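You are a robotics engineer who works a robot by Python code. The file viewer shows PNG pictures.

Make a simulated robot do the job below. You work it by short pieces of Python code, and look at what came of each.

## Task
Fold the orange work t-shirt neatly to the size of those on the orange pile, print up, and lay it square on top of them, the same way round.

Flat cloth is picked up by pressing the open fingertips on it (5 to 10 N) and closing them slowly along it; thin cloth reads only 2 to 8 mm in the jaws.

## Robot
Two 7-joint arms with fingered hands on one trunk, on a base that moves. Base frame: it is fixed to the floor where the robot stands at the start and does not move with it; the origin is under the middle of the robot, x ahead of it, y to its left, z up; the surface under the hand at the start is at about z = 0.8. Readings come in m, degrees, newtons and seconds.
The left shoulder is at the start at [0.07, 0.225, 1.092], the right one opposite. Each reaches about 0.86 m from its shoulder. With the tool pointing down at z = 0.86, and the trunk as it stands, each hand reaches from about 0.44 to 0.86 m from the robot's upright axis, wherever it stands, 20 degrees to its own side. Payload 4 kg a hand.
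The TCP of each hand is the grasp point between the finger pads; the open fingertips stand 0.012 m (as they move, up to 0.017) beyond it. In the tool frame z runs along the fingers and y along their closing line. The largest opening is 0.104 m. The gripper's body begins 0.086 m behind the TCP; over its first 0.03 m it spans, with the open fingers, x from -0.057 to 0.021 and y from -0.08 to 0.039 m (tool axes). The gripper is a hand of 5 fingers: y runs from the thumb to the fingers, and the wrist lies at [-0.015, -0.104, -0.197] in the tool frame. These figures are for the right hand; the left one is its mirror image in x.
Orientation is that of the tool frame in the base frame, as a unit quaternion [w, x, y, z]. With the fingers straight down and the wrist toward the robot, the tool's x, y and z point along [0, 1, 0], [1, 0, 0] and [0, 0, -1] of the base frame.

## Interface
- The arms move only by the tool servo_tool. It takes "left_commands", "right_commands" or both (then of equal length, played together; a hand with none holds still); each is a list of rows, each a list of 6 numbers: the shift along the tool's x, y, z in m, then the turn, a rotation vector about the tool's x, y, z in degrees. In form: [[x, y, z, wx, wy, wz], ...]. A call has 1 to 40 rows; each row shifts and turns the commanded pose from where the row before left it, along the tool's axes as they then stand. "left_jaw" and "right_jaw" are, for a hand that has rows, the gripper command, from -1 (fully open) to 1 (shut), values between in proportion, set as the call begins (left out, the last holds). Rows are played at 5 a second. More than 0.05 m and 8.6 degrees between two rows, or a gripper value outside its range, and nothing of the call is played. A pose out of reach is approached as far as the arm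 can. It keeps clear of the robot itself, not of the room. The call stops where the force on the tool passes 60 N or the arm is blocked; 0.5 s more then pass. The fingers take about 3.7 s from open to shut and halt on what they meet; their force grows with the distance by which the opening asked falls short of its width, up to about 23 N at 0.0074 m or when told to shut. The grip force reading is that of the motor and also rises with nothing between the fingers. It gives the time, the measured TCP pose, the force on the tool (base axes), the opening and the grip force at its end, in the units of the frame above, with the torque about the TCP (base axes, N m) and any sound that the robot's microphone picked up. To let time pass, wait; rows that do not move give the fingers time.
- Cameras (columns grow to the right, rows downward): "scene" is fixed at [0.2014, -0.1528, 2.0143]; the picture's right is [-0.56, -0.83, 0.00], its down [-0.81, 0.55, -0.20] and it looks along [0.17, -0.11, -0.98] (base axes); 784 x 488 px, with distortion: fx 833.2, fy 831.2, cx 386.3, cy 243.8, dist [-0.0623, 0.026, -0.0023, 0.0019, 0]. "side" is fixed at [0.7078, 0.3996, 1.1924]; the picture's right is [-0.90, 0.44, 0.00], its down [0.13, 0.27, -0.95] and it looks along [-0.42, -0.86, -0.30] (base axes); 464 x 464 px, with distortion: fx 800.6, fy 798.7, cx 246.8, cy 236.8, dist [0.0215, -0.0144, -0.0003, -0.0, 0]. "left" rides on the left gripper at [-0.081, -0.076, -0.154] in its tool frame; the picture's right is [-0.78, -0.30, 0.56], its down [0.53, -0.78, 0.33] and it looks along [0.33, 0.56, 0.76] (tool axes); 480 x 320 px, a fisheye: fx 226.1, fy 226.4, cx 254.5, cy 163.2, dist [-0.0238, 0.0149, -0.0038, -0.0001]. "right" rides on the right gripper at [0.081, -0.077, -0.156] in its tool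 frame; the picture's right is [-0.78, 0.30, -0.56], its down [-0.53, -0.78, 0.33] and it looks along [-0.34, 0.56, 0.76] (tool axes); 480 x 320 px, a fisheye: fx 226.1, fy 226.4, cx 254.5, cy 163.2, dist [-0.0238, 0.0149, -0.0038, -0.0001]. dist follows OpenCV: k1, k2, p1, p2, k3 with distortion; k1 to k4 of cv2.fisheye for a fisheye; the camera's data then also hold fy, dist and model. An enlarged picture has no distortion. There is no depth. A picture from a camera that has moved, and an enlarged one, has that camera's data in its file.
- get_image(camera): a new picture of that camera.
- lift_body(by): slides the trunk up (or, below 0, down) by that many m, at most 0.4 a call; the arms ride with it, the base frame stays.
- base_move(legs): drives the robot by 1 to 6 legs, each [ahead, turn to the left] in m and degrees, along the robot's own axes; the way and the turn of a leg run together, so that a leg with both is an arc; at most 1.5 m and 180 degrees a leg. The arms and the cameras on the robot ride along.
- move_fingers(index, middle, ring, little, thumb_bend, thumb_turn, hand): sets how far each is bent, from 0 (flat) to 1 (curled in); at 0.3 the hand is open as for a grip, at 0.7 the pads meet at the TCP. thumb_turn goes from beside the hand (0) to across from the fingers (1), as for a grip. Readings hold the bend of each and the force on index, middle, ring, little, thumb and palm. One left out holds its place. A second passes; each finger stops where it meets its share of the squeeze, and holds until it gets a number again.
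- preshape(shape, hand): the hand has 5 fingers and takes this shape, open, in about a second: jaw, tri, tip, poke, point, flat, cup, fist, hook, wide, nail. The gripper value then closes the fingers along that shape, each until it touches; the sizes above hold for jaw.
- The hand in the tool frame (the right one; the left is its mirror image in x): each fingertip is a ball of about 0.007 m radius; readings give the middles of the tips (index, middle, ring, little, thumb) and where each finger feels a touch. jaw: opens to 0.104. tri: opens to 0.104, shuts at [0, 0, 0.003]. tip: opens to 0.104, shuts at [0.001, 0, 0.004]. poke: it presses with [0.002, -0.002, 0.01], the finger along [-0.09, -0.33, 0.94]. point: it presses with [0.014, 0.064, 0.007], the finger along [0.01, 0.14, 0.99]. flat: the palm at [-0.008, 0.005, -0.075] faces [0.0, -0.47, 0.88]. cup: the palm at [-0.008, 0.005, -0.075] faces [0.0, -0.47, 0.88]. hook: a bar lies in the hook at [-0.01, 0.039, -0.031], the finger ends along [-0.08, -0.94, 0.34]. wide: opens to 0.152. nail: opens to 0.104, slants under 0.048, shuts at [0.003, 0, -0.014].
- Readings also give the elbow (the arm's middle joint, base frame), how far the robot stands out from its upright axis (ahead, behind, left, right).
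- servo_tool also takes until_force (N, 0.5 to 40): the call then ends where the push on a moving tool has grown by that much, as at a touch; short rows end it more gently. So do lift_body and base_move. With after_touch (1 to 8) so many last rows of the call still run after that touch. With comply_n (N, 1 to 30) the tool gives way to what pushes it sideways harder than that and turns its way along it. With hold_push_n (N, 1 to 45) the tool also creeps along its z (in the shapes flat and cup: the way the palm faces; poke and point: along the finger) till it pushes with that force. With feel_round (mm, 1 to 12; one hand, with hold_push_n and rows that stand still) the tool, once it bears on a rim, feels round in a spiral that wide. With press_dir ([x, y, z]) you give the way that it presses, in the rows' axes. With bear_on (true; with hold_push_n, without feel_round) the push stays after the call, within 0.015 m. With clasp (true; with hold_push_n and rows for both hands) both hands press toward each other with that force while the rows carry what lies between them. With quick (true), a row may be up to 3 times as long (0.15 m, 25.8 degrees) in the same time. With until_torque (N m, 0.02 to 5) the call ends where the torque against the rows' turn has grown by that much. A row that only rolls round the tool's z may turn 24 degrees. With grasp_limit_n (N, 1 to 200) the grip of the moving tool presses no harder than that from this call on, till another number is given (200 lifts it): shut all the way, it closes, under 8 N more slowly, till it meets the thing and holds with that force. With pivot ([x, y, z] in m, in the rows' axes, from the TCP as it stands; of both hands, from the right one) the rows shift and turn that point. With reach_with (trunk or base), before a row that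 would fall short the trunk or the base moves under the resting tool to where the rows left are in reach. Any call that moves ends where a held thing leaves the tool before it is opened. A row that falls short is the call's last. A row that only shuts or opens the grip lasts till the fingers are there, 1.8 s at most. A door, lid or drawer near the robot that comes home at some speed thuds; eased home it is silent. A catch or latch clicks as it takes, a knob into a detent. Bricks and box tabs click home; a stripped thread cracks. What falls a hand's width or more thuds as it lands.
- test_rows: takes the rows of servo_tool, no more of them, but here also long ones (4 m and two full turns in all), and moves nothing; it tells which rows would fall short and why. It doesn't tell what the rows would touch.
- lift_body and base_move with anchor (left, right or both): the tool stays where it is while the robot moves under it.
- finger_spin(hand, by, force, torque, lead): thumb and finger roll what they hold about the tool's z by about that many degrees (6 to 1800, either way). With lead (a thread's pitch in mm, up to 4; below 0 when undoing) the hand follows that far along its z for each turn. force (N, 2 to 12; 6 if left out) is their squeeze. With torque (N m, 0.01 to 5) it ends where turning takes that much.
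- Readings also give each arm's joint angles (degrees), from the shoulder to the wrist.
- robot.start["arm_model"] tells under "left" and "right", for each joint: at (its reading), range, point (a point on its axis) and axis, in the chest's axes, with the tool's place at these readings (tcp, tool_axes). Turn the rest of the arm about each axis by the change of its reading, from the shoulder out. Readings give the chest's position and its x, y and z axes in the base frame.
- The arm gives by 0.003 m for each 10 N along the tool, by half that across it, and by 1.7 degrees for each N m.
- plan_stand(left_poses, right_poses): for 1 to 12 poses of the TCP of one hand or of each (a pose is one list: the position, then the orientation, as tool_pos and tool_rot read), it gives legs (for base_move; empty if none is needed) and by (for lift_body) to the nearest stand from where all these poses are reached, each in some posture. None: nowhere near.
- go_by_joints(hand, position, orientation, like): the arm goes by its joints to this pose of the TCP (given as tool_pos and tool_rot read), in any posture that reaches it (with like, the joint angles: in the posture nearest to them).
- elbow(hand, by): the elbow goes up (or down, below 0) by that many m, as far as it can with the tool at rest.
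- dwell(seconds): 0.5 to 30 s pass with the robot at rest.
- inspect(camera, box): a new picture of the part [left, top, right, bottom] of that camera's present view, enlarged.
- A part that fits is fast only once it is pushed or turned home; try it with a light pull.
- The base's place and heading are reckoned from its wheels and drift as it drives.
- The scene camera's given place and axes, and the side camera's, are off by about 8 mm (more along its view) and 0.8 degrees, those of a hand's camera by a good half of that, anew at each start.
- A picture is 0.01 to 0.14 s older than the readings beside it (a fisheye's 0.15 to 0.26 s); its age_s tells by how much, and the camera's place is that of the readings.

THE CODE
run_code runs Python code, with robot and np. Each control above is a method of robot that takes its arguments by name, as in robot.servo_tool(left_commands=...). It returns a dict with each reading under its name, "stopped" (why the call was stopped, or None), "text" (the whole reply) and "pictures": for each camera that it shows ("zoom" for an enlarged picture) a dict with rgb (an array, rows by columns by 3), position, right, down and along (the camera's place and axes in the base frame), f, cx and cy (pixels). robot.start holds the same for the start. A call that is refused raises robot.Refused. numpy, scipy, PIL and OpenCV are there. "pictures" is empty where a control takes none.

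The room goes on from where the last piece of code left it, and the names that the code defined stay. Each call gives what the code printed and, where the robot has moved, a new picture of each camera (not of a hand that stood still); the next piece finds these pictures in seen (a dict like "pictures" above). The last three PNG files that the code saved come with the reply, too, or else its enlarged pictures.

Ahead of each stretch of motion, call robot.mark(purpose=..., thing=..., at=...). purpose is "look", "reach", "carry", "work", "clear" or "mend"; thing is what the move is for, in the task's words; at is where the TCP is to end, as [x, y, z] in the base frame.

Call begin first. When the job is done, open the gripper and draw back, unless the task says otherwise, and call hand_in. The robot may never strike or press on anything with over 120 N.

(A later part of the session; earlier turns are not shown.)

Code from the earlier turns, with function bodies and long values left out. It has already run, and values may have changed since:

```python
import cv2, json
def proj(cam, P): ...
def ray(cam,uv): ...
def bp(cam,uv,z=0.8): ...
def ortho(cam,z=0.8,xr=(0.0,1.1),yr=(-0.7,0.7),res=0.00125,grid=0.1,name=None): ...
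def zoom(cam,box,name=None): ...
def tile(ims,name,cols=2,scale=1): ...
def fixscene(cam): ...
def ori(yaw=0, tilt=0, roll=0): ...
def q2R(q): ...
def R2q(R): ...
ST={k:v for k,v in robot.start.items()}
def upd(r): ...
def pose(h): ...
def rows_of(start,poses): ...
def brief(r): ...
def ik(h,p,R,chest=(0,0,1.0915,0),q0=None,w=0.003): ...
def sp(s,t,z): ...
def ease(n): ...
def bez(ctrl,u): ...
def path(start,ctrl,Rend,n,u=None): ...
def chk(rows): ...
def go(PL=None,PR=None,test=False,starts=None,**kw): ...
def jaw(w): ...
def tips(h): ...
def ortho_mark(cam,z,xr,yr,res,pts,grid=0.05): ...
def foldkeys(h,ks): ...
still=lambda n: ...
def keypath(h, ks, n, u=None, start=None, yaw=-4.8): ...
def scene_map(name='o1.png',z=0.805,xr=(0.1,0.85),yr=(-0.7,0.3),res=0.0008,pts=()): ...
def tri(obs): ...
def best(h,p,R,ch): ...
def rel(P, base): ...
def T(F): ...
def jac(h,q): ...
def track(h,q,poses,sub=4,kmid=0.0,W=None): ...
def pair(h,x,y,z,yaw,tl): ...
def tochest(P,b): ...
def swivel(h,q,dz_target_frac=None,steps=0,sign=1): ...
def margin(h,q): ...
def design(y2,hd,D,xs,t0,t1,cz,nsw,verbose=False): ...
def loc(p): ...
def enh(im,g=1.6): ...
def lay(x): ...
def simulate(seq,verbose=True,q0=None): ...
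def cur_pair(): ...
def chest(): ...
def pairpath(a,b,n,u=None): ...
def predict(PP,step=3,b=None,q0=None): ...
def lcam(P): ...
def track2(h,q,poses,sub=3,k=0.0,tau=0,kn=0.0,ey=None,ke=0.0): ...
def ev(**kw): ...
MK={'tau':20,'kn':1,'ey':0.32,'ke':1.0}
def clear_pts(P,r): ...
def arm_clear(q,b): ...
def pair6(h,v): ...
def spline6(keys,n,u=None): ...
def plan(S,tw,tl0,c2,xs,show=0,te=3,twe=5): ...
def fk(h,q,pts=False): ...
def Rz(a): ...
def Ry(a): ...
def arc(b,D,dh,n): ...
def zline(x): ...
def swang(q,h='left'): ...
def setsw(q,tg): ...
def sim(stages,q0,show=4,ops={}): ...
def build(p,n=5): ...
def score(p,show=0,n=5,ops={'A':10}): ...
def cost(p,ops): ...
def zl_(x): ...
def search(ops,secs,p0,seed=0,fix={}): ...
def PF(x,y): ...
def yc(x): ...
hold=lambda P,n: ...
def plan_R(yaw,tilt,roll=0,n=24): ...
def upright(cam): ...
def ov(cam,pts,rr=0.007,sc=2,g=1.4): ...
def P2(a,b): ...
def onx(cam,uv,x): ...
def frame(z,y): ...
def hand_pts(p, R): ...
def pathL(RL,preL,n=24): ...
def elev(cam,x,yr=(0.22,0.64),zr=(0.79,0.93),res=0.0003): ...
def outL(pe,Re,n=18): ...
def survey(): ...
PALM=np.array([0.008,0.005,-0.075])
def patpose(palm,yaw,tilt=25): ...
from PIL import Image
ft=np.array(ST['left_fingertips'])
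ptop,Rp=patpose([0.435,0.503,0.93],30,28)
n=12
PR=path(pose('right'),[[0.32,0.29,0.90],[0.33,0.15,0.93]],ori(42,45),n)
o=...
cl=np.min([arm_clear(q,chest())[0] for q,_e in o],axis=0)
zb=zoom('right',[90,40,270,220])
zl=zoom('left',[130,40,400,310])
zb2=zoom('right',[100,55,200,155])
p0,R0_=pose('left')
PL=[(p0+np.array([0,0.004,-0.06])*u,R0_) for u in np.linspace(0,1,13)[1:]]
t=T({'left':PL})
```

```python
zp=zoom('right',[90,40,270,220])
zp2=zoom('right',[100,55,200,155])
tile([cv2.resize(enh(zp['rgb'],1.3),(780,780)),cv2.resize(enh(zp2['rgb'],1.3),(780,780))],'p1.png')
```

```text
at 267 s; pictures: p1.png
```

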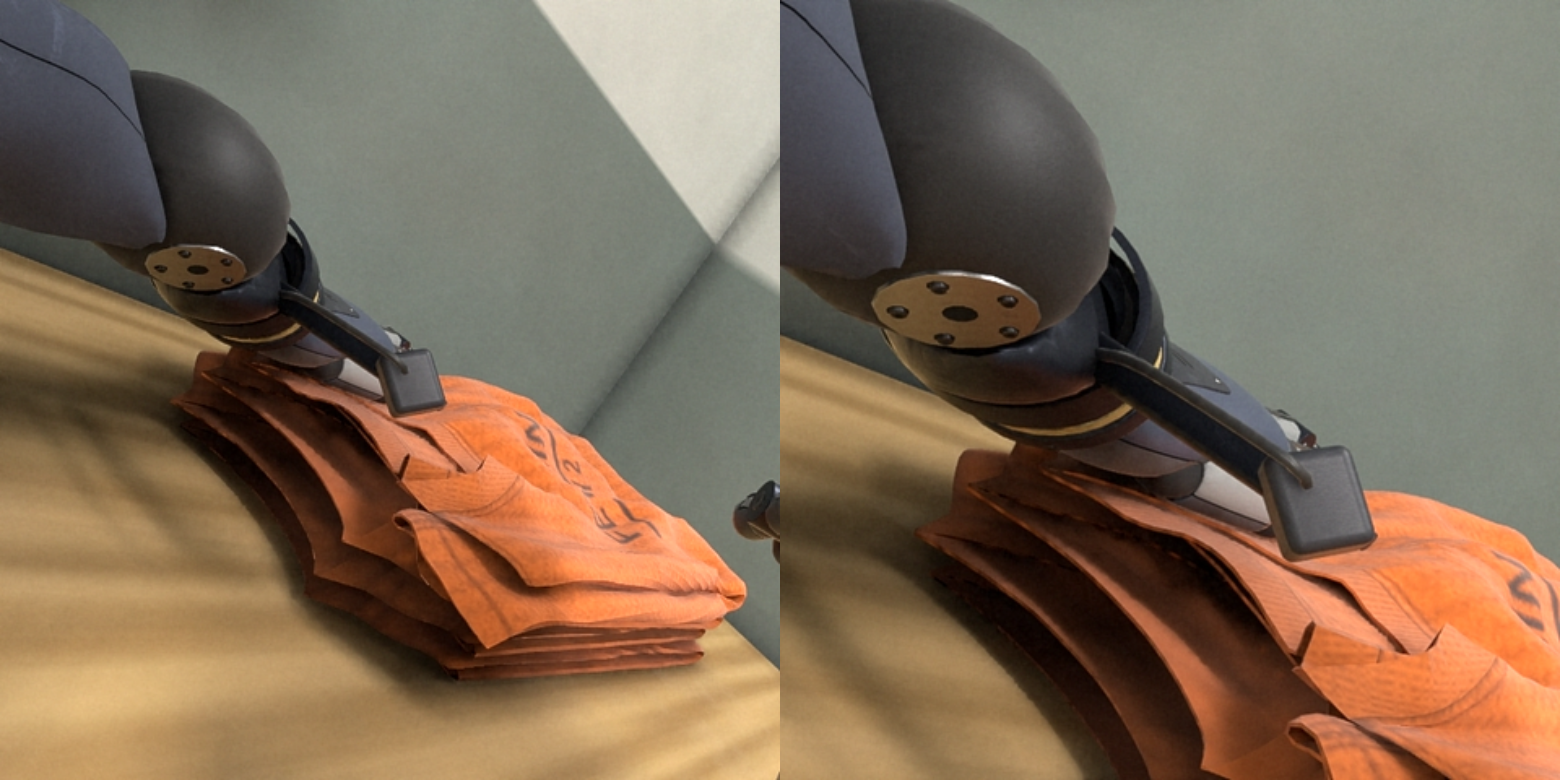

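```python
p0,R0_=pose('left')
PL=[(p0+np.array([0,0,0.085])*u,R0_) for u in ease(8)]
t=T({'left':PL}); print(t)
o=track2('left',ST['left_joint angles'],[tochest(P,chest()) for P in PL],**MK)
cl=np.min([arm_clear(q,chest())[0] for q,_e in o],axis=0); print(cl)
if 'every row' in t and cl.min()>=0.04:
    robot.mark(purpose='clear',thing='orange work t-shirt',at=[float(v) for v in PL[-1][0].round(3)])
    go(PL,None)
```

```text
every row is in reach
left fingertips at the last pose, as now bent (base frame): [[0.533, 0.543, 0.953], [0.531, 0.568, 0.954], [0.512, 0.582, 0.953], [0.48, 0.588, 0.95], [0.507, 0.5, 0.955]]
[0.066 0.099 0.114]
t 268.7 stopped None
left [0.4634, 0.5157, 0.8867] yaw,tilt,roll [30.3 27.9  0.3] F [0.7, -1.1, -0.6] w 0.0 gf 0.1 [0.0, 0.0, 0.0, 0.1, 0.1, 0.0] q [24.9, 27.4, -16.6, 85.8, -0.3, -45.4, 35.2] elb [-0.006, 0.396, 0.9589]
right [0.3308, 0.1494, 0.931] yaw,tilt,roll [42.2 44.5  0.1] F [2.3, -1.0, 0.7] w 0.0979 gf 0.1 [0.0, 0.0, 0.1, 0.0, 0.1, 0.0] q [42.5, 31.1, -90.9, 124.4, -38.3, -69.6, 84.8] elb [0.283, -0.299, 1.003]
base [-0.093, -0.0211, 18.5] chest [-0.0902, -0.024, 1.2192]
at 269 s; pictures: scene, left, side
```

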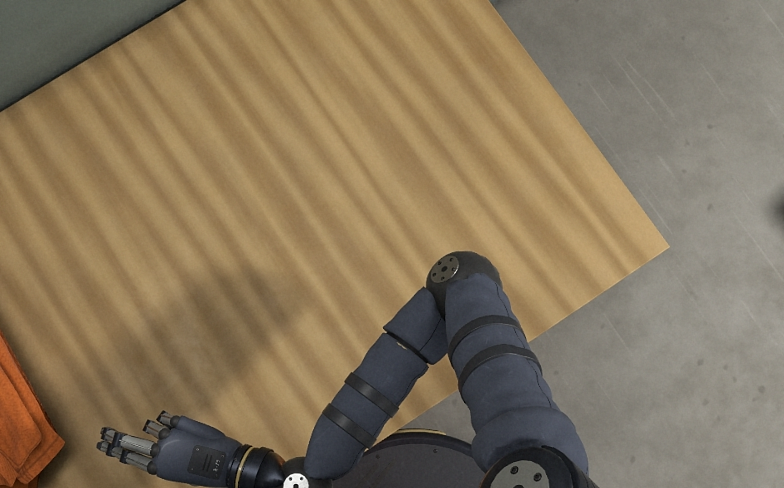

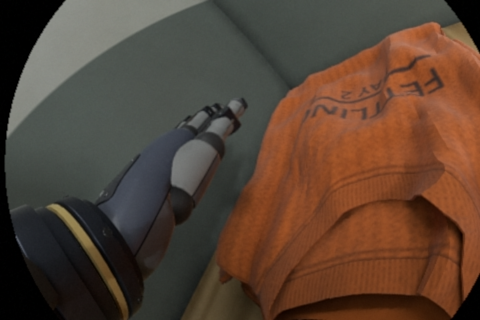

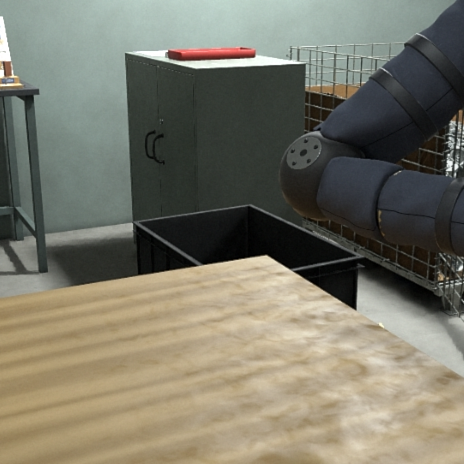

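```python
za=zoom('right',[90,40,270,220])
za2=zoom('right',[100,55,200,155])
tile([cv2.resize(enh(zb2['rgb'],1.3),(780,780)),cv2.resize(enh(za2['rgb'],1.3),(780,780))],'p1.png')
tile([cv2.resize(enh(zb['rgb'],1.3),(780,780)),cv2.resize(enh(za['rgb'],1.3),(780,780))],'p2.png')
zl2=zoom('left',[150,0,480,320]); Image.fromarray(cv2.resize(enh(zl2['rgb'],1.2),(930,900))).save('p3.png')
```

```text
at 269 s; pictures: p1.png, p2.png, p3.png
```

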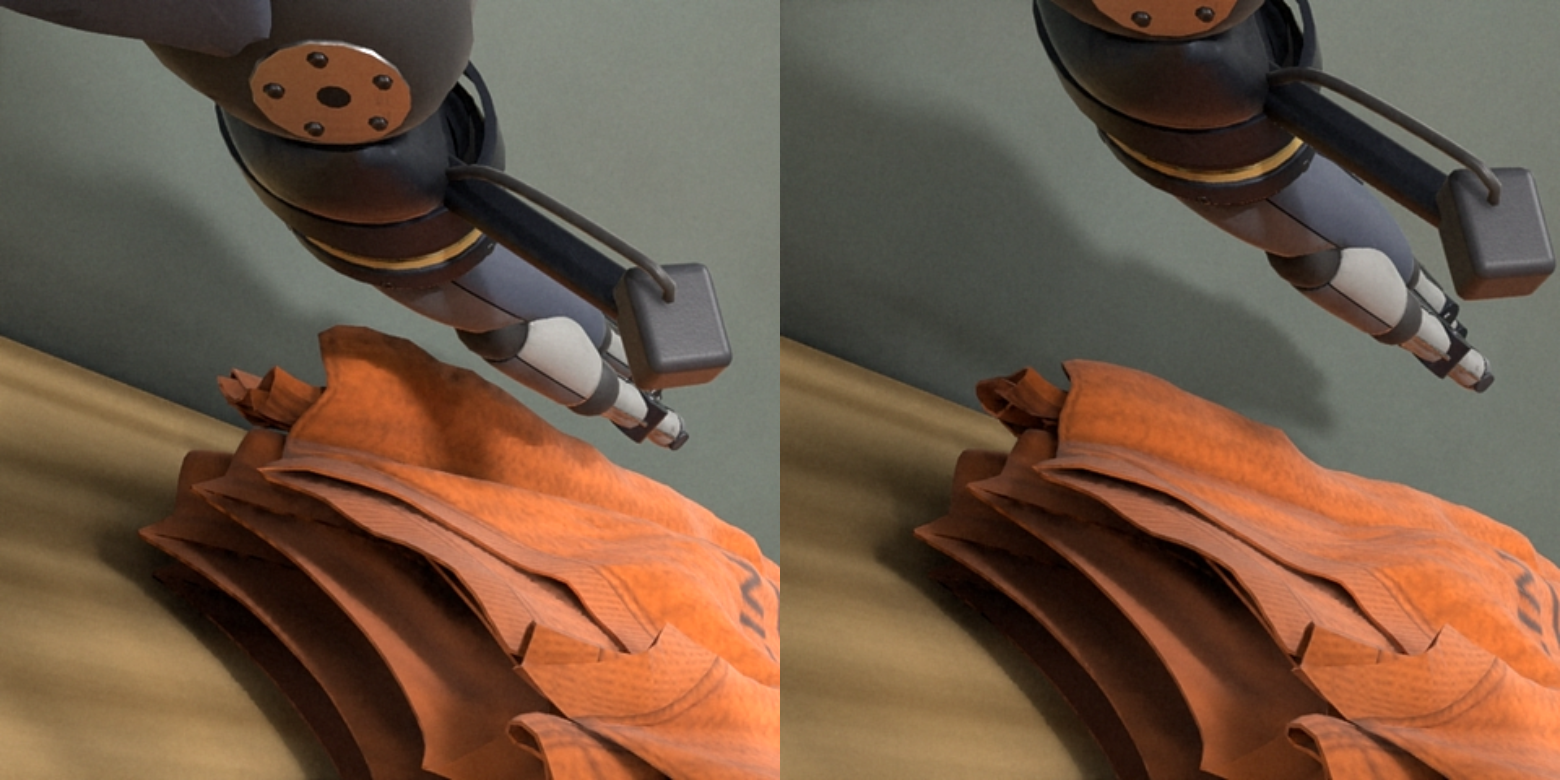

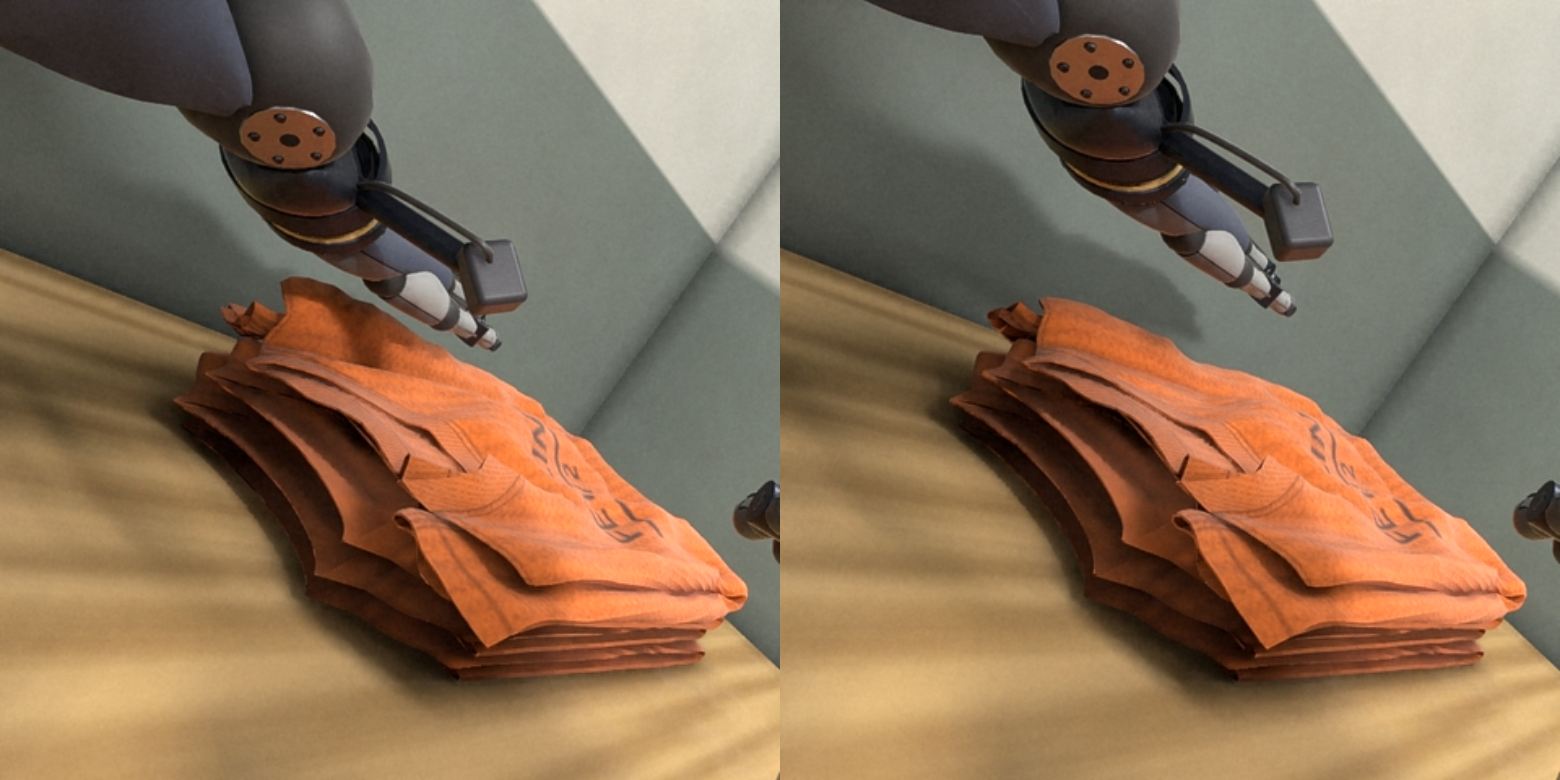

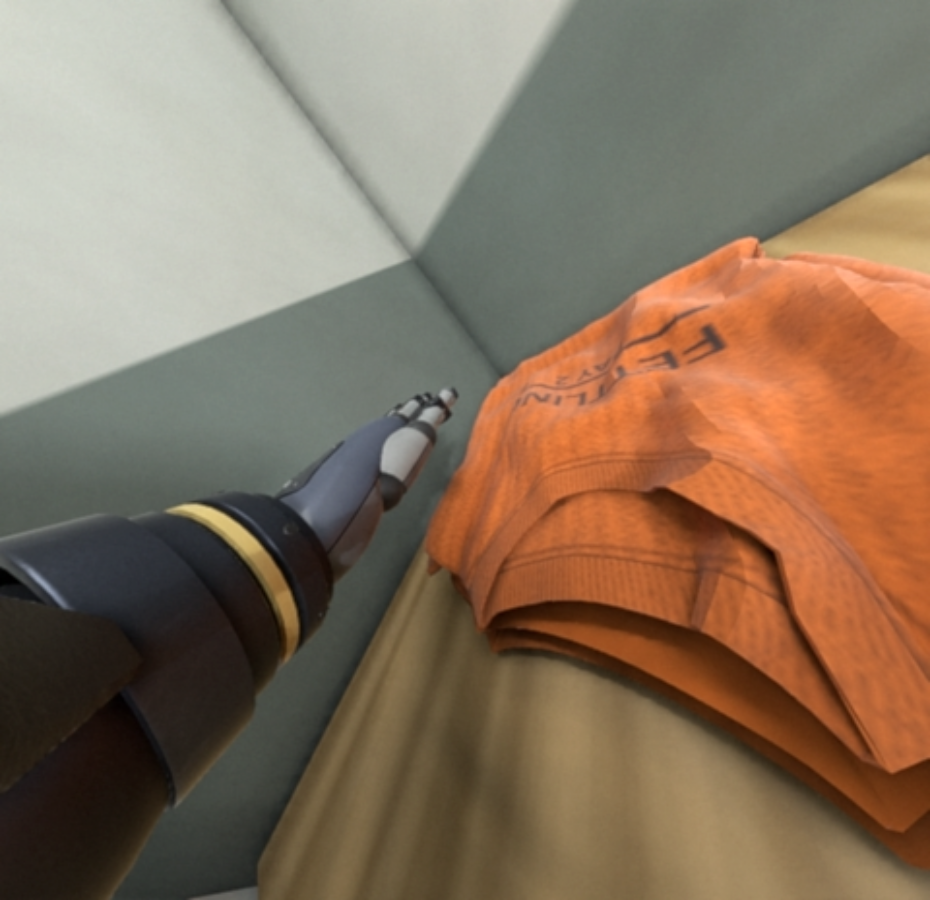

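```python
zl3=zoom('left',[285,20,455,190]); zr3=zoom('right',[180,115,250,185])
tile([cv2.resize(enh(zl3['rgb'],1.1),(780,780),interpolation=cv2.INTER_CUBIC),cv2.resize(enh(zr3['rgb'],1.1),(780,780),interpolation=cv2.INTER_CUBIC)],'p1.png')
print(zl3['rgb'].shape,zr3['rgb'].shape,zl3['position'],zr3['position'])
a=ortho(zl3,z=0.885,xr=(0.5,0.76),yr=(0.32,0.6),res=0.0004,grid=0.02); b=ortho(zr3,z=0.885,xr=(0.5,0.76),yr=(0.32,0.6),res=0.0004,grid=0.02)
tile([a,b],'p2.png')
```

```text
(480, 480, 3) (480, 480, 3) [0.3847 0.3752 0.9875] [0.1544 0.0976 0.9875]
at 269 s; pictures: p1.png, p2.png
```

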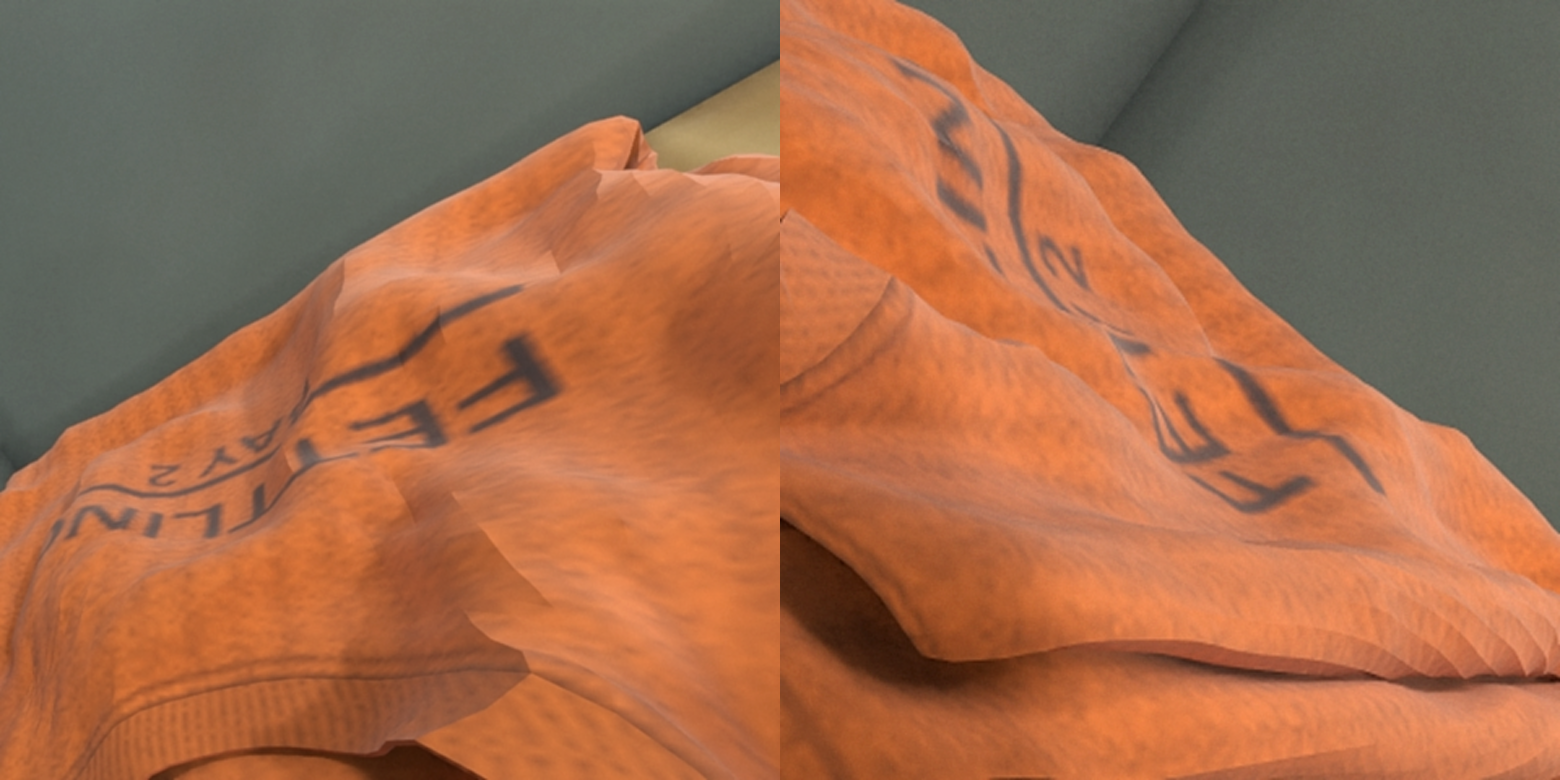

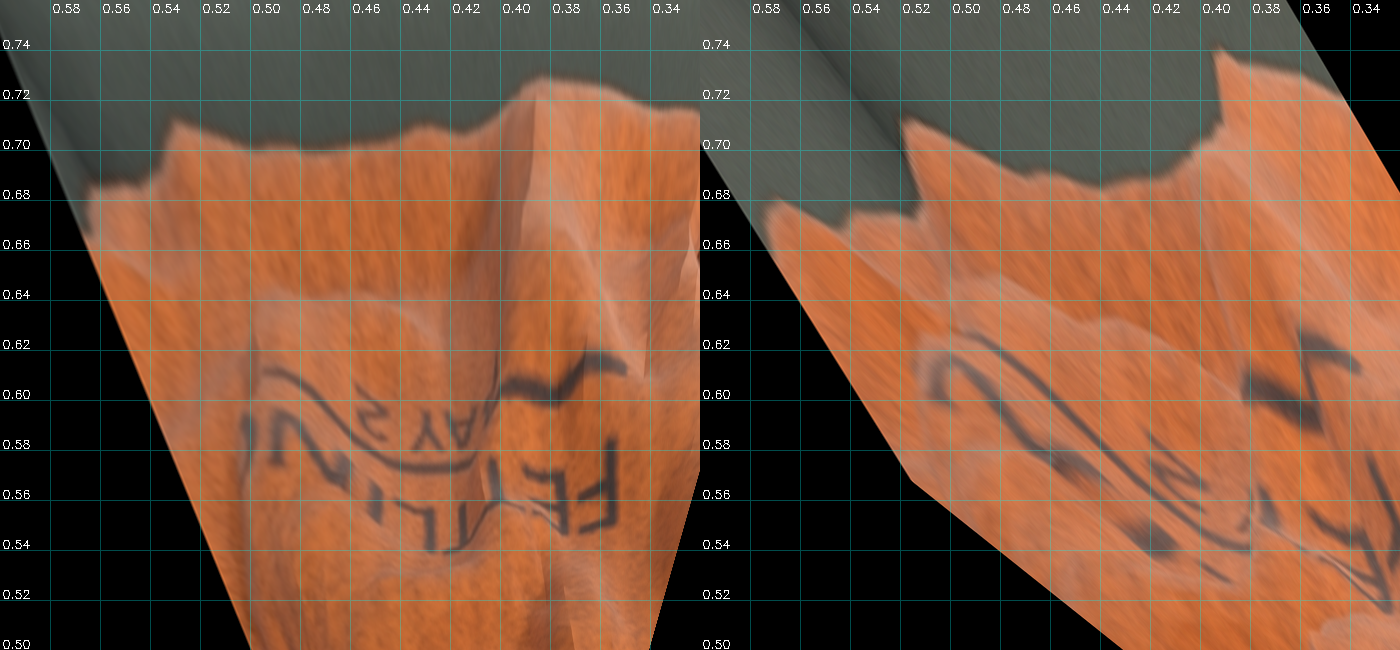

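```python
s=480/780
def L(u,v): return (zl3,(u*s,v*s))
def Rr(u,v): return (zr3,((u-780)*s,v*s))
for nm,a,b in [('line end',L(522,289),Rr(1385,492)),('line kink',L(440,320),Rr(1335,440)),('line dip',L(402,358),Rr(1280,432)),('F top',L(508,343),Rr(1310,481)),('F corner',L(560,392),Rr(1245,510)),('E corner',L(443,440),Rr(1175,459)),('2',L(165,472),Rr(1062,258)),('line top left',L(95,487),Rr(995,125)),('ridge',L(308,390),Rr(1218,360)),('far ridge',L(343,260),Rr(1400,412)),('far left bump',L(68,430),Rr(1110,150)),('collar tip',L(527,672),Rr(893,277))]:
    print(nm,tri([a,b]))
# ridge top along the left edge: silhouettes from the right camera cut at y=0.545
for nm,cam in (('before',zb2),('after',za2)):
    im=cam['rgb'].astype(float); m=(im[...,0]>1.5*im[...,2]+10)&(im[...,0]>1.35*im[...,1])&(im[...,0]>70)
    out=[]
    for u in range(170,480,25):
        col=np.where(m[190:,u])[0]
        if len(col):
            v=col[0]+190; d=ray(cam,[(u,v)])[0]; o=np.array(cam['position']); p=o+d*(0.545-o[1])/d[1]; out.append((round(p[0],3),round(p[2],3)))
    print(nm,[(float(a),float(b)) for a,b in out])
```

```text
line end (array([0.6311, 0.3464, 0.8787]), [0.0031, 0.0031])
line kink (array([0.6312, 0.3648, 0.8804]), [0.0025, 0.0025])
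line dip (array([0.6283, 0.376 , 0.8741]), [0.0019, 0.0019])
F top (array([0.6113, 0.353 , 0.8734]), [0.0031, 0.0031])
F corner (array([0.587 , 0.348 , 0.8653]), [0.0027, 0.0027])
E corner (array([0.5897, 0.3716, 0.8618]), [0.003, 0.003])
2 (array([0.6398, 0.4647, 0.8657]), [0.0027, 0.0027])
line top left (array([0.6167, 0.4869, 0.8846]), [0.0026, 0.0026])
ridge (array([0.6313, 0.4031, 0.8764]), [0.0016, 0.0016])
far ridge (array([0.693 , 0.3861, 0.8897]), [0.0035, 0.0035])
far left bump (array([0.7243, 0.5353, 0.8801]), [0.0012, 0.0012])
collar tip (array([0.4762, 0.37  , 0.8826]), [0.0036, 0.0036])
before [(0.407, 0.869), (0.423, 0.868), (0.424, 0.895), (0.445, 0.887), (0.464, 0.886), (0.464, 0.917), (0.49, 0.907), (0.511, 0.908), (0.532, 0.911), (0.571, 0.893), (0.557, 0.946), (0.633, 0.891), (0.674, 0.884)]
after [(0.411, 0.862), (0.418, 0.877), (0.432, 0.881), (0.449, 0.882), (0.466, 0.883), (0.485, 0.883), (0.509, 0.879), (0.49, 0.94), (0.553, 0.883), (0.53, 0.949), (0.556, 0.948), (0.635, 0.89), (0.675, 0.884)]
at 269 s; pictures: none, as the robot has not moved
```

```python
end=np.array([0.41,0.455,1.05])
PL=path(pose('left'),[[0.455,0.505,0.97],end],ori(45,15),11)
t=T({'left':PL}); print(t)
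o=track2('left',ST['left_joint angles'],[tochest(P,chest()) for P in PL],**MK)
cl=np.min([arm_clear(q,chest())[0] for q,_e in o],axis=0); print(cl,o[-1][0].round(0))
if 'every row' in t and cl.min()>=0.04:
    robot.mark(purpose='clear',thing='orange work t-shirt',at=[float(v) for v in end])
    r=go(PL,None,left_jaw=-1)
    print(r.get('left_shape'),r.get('left_bend'),r.get('left_grip_width'))
```

```text
every row is in reach
left fingertips at the last pose, as now bent (base frame): [[0.48, 0.509, 1.099], [0.472, 0.533, 1.097], [0.449, 0.541, 1.098], [0.416, 0.538, 1.101], [0.469, 0.458, 1.11]]
[0.062 0.099 0.115] [ 41.  23. -16. 107.  -0. -99.  36.]
t 271.4 stopped None
left [0.4108, 0.4562, 1.0499] yaw,tilt,roll [44.9 14.8 -0.3] F [-0.4, 0.5, -0.1] w 0.0 gf 0.1 [0.0, 0.0, 0.1, 0.0, 0.0, 0.0] q [40.6, 22.3, -15.5, 106.6, -0.3, -98.8, 35.7] elb [0.071, 0.394, 0.999]
right [0.3309, 0.1496, 0.931] yaw,tilt,roll [42.2 44.5  0.1] F [2.3, -0.7, 0.6] w 0.0979 gf 0.0 [0.0, 0.0, 0.0, 0.0, 0.0, 0.1] q [42.5, 31.1, -91.0, 124.4, -38.3, -69.6, 84.8] elb [0.283, -0.299, 1.003]
base [-0.093, -0.0211, 18.5] chest [-0.0902, -0.0238, 1.2193]
flat [0.0, 0.0, 0.0, 0.02, 0.32, 0.0] 0.0
at 271 s; pictures: scene, left, side
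```

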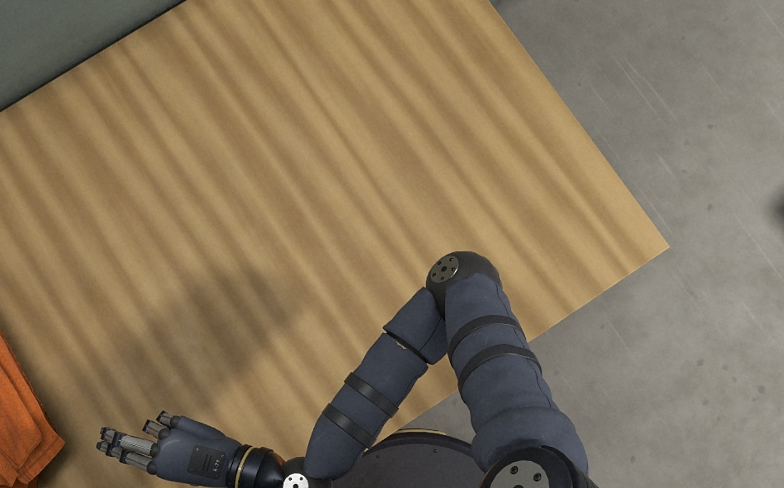

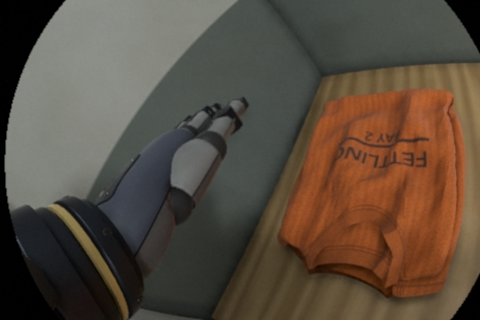

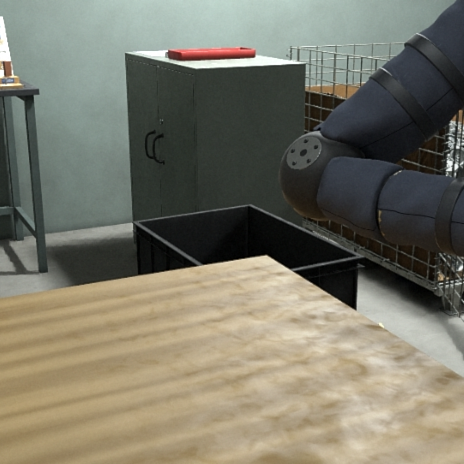

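```python
zs,z3=survey()
zf=zoom('right',[90,60,280,230])
tile([cv2.resize(enh(z3['rgb'],1.1),(780,780),interpolation=cv2.INTER_CUBIC),cv2.resize(enh(upright(zf),1.25),(780,780),interpolation=cv2.INTER_CUBIC)],'p1.png')
# outline from the left camera at cloth height
res=0.001
im=ortho(z3,z=0.868,xr=(0.33,0.8),yr=(0.2,0.67),res=res,grid=None).astype(float)
m=((im[...,0]>1.45*im[...,1])&(im[...,0]>90)).astype(np.uint8)
m=cv2.morphologyEx(m,cv2.MORPH_CLOSE,np.ones((9,9),np.uint8))
c=max(cv2.findContours(m,cv2.RETR_EXTERNAL,cv2.CHAIN_APPROX_NONE)[0],key=cv2.contourArea)
(cx,cy),(w,h),a=cv2.minAreaRect(c); print('centre',round(0.8-cy*res,3),round(0.67-cx*res,3),'size',round(w*res,3),round(h*res,3),'angle',round(a,1),'fill',round(cv2.contourArea(c)/(w*h),2))
```

```text
centre 0.558 0.435 size 0.361 0.3 angle 85.3 fill 0.9
at 271 s; pictures: p2.png, p1.png
```

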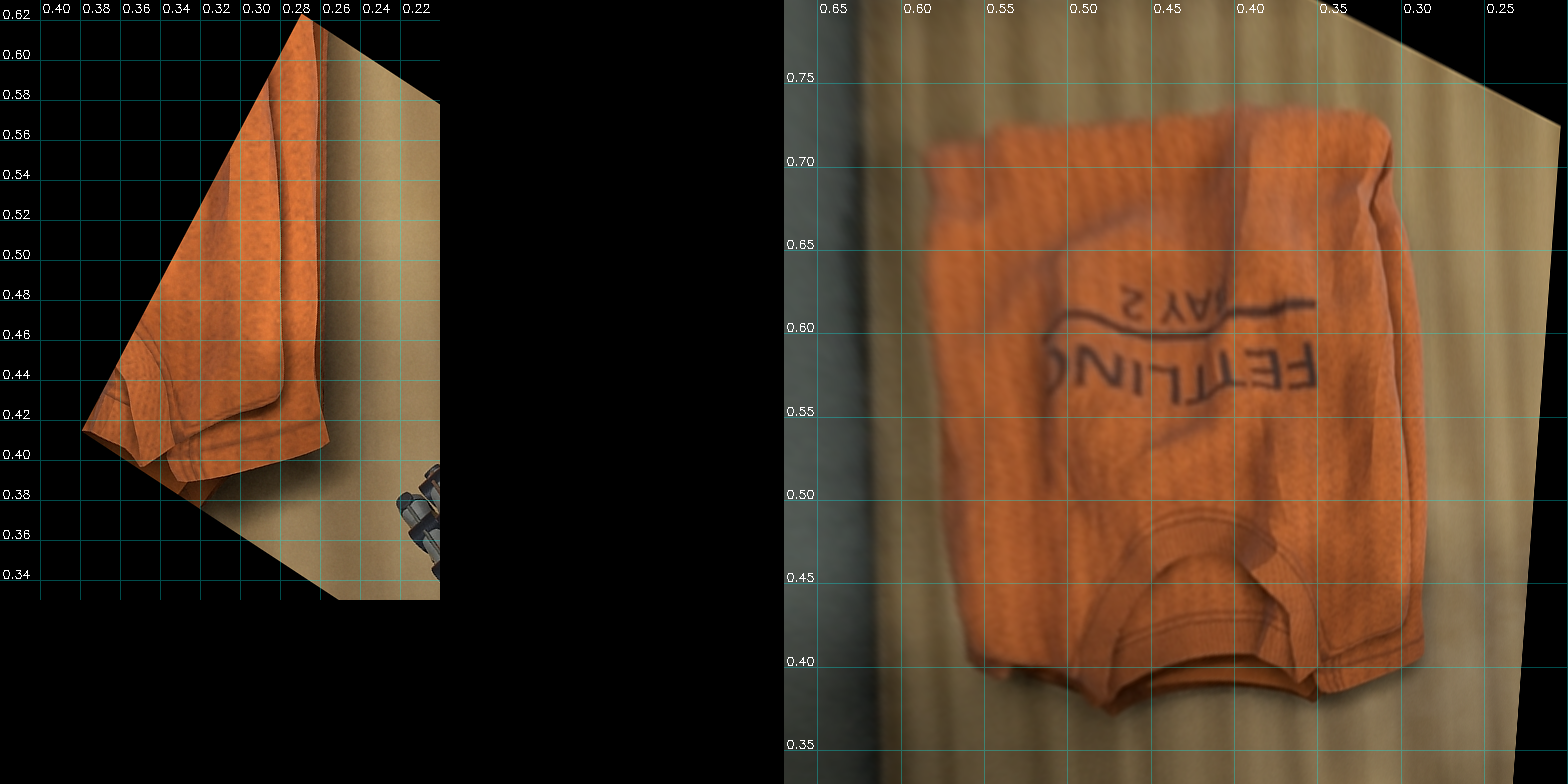

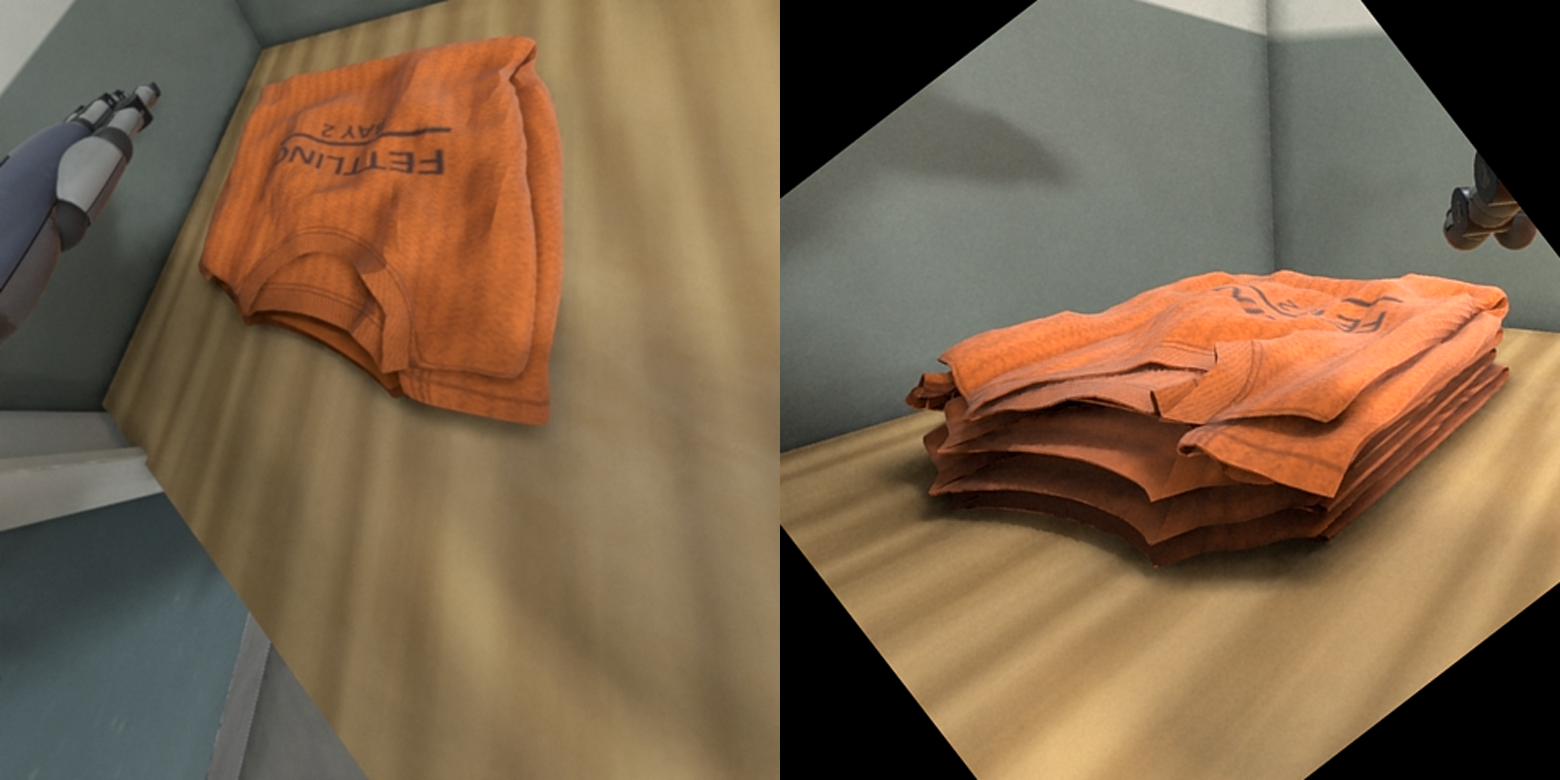

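```python
robot.mark(purpose='clear',thing='orange work t-shirt',at=[0.41,0.456,1.05])
r=upd(robot.preshape(shape='jaw',hand='left')); brief(r)
print(tips('left').round(3), tips('right').round(3))
```

```text
t 272.3 stopped None
left [0.411, 0.4561, 1.0499] yaw,tilt,roll [44.9 14.8 -0.3] F [-0.6, 0.6, -0.2] w 0.0997 gf 0.0 [0.1, 0.1, 0.1, 0.0, 0.1, 0.0] q [40.6, 22.3, -15.5, 106.6, -0.3, -98.7, 35.7] elb [0.071, 0.394, 0.999]
right [0.3309, 0.1495, 0.931] yaw,tilt,roll [42.2 44.5  0.1] F [2.3, -0.8, 0.8] w 0.0979 gf 0.1 [0.0, 0.0, 0.0, 0.0, 0.0, 0.1] q [42.5, 31.1, -91.0, 124.4, -38.3, -69.6, 84.8] elb [0.283, -0.299, 1.003]
base [-0.093, -0.0211, 18.5] chest [-0.0902, -0.0239, 1.2193]
[[0.456 0.493 1.063]
 [0.446 0.506 1.063]
 [0.437 0.522 1.069]
 [0.417 0.526 1.087]
 [0.38  0.414 1.032]] [[0.358 0.185 0.97 ]
 [0.37  0.173 0.97 ]
 [0.315 0.101 0.966]
 [0.319 0.089 0.969]
 [0.3   0.121 0.89 ]]
at 272 s; pictures: scene, left, side
```

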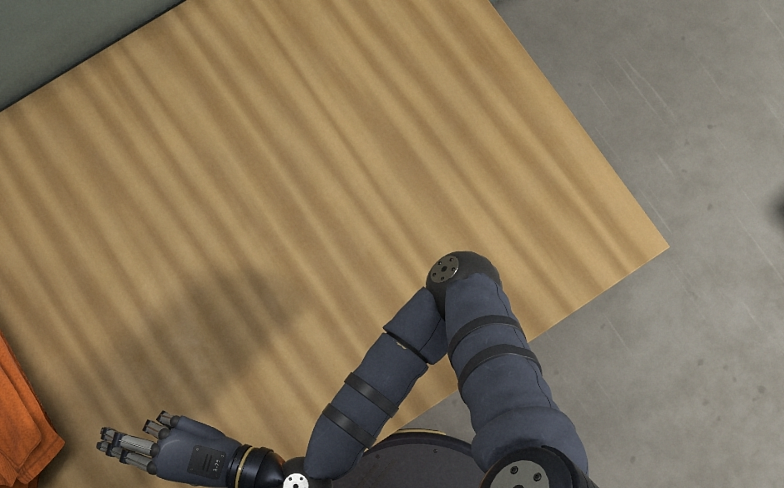

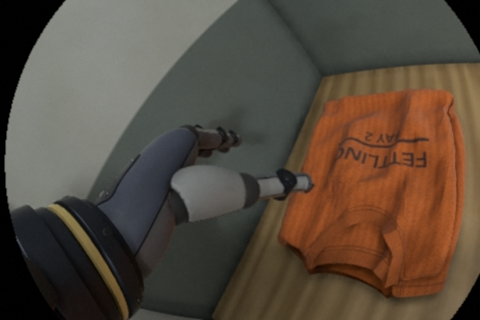

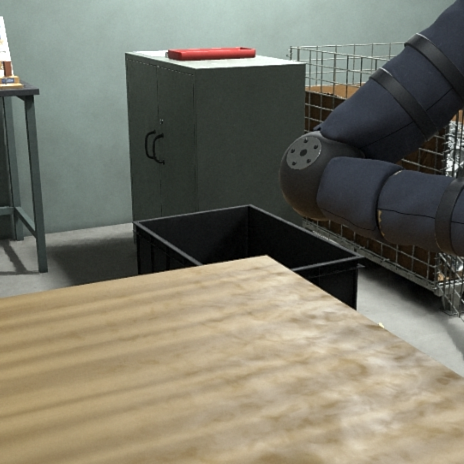

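Request:
hand_in()

```text
Handed in.
```

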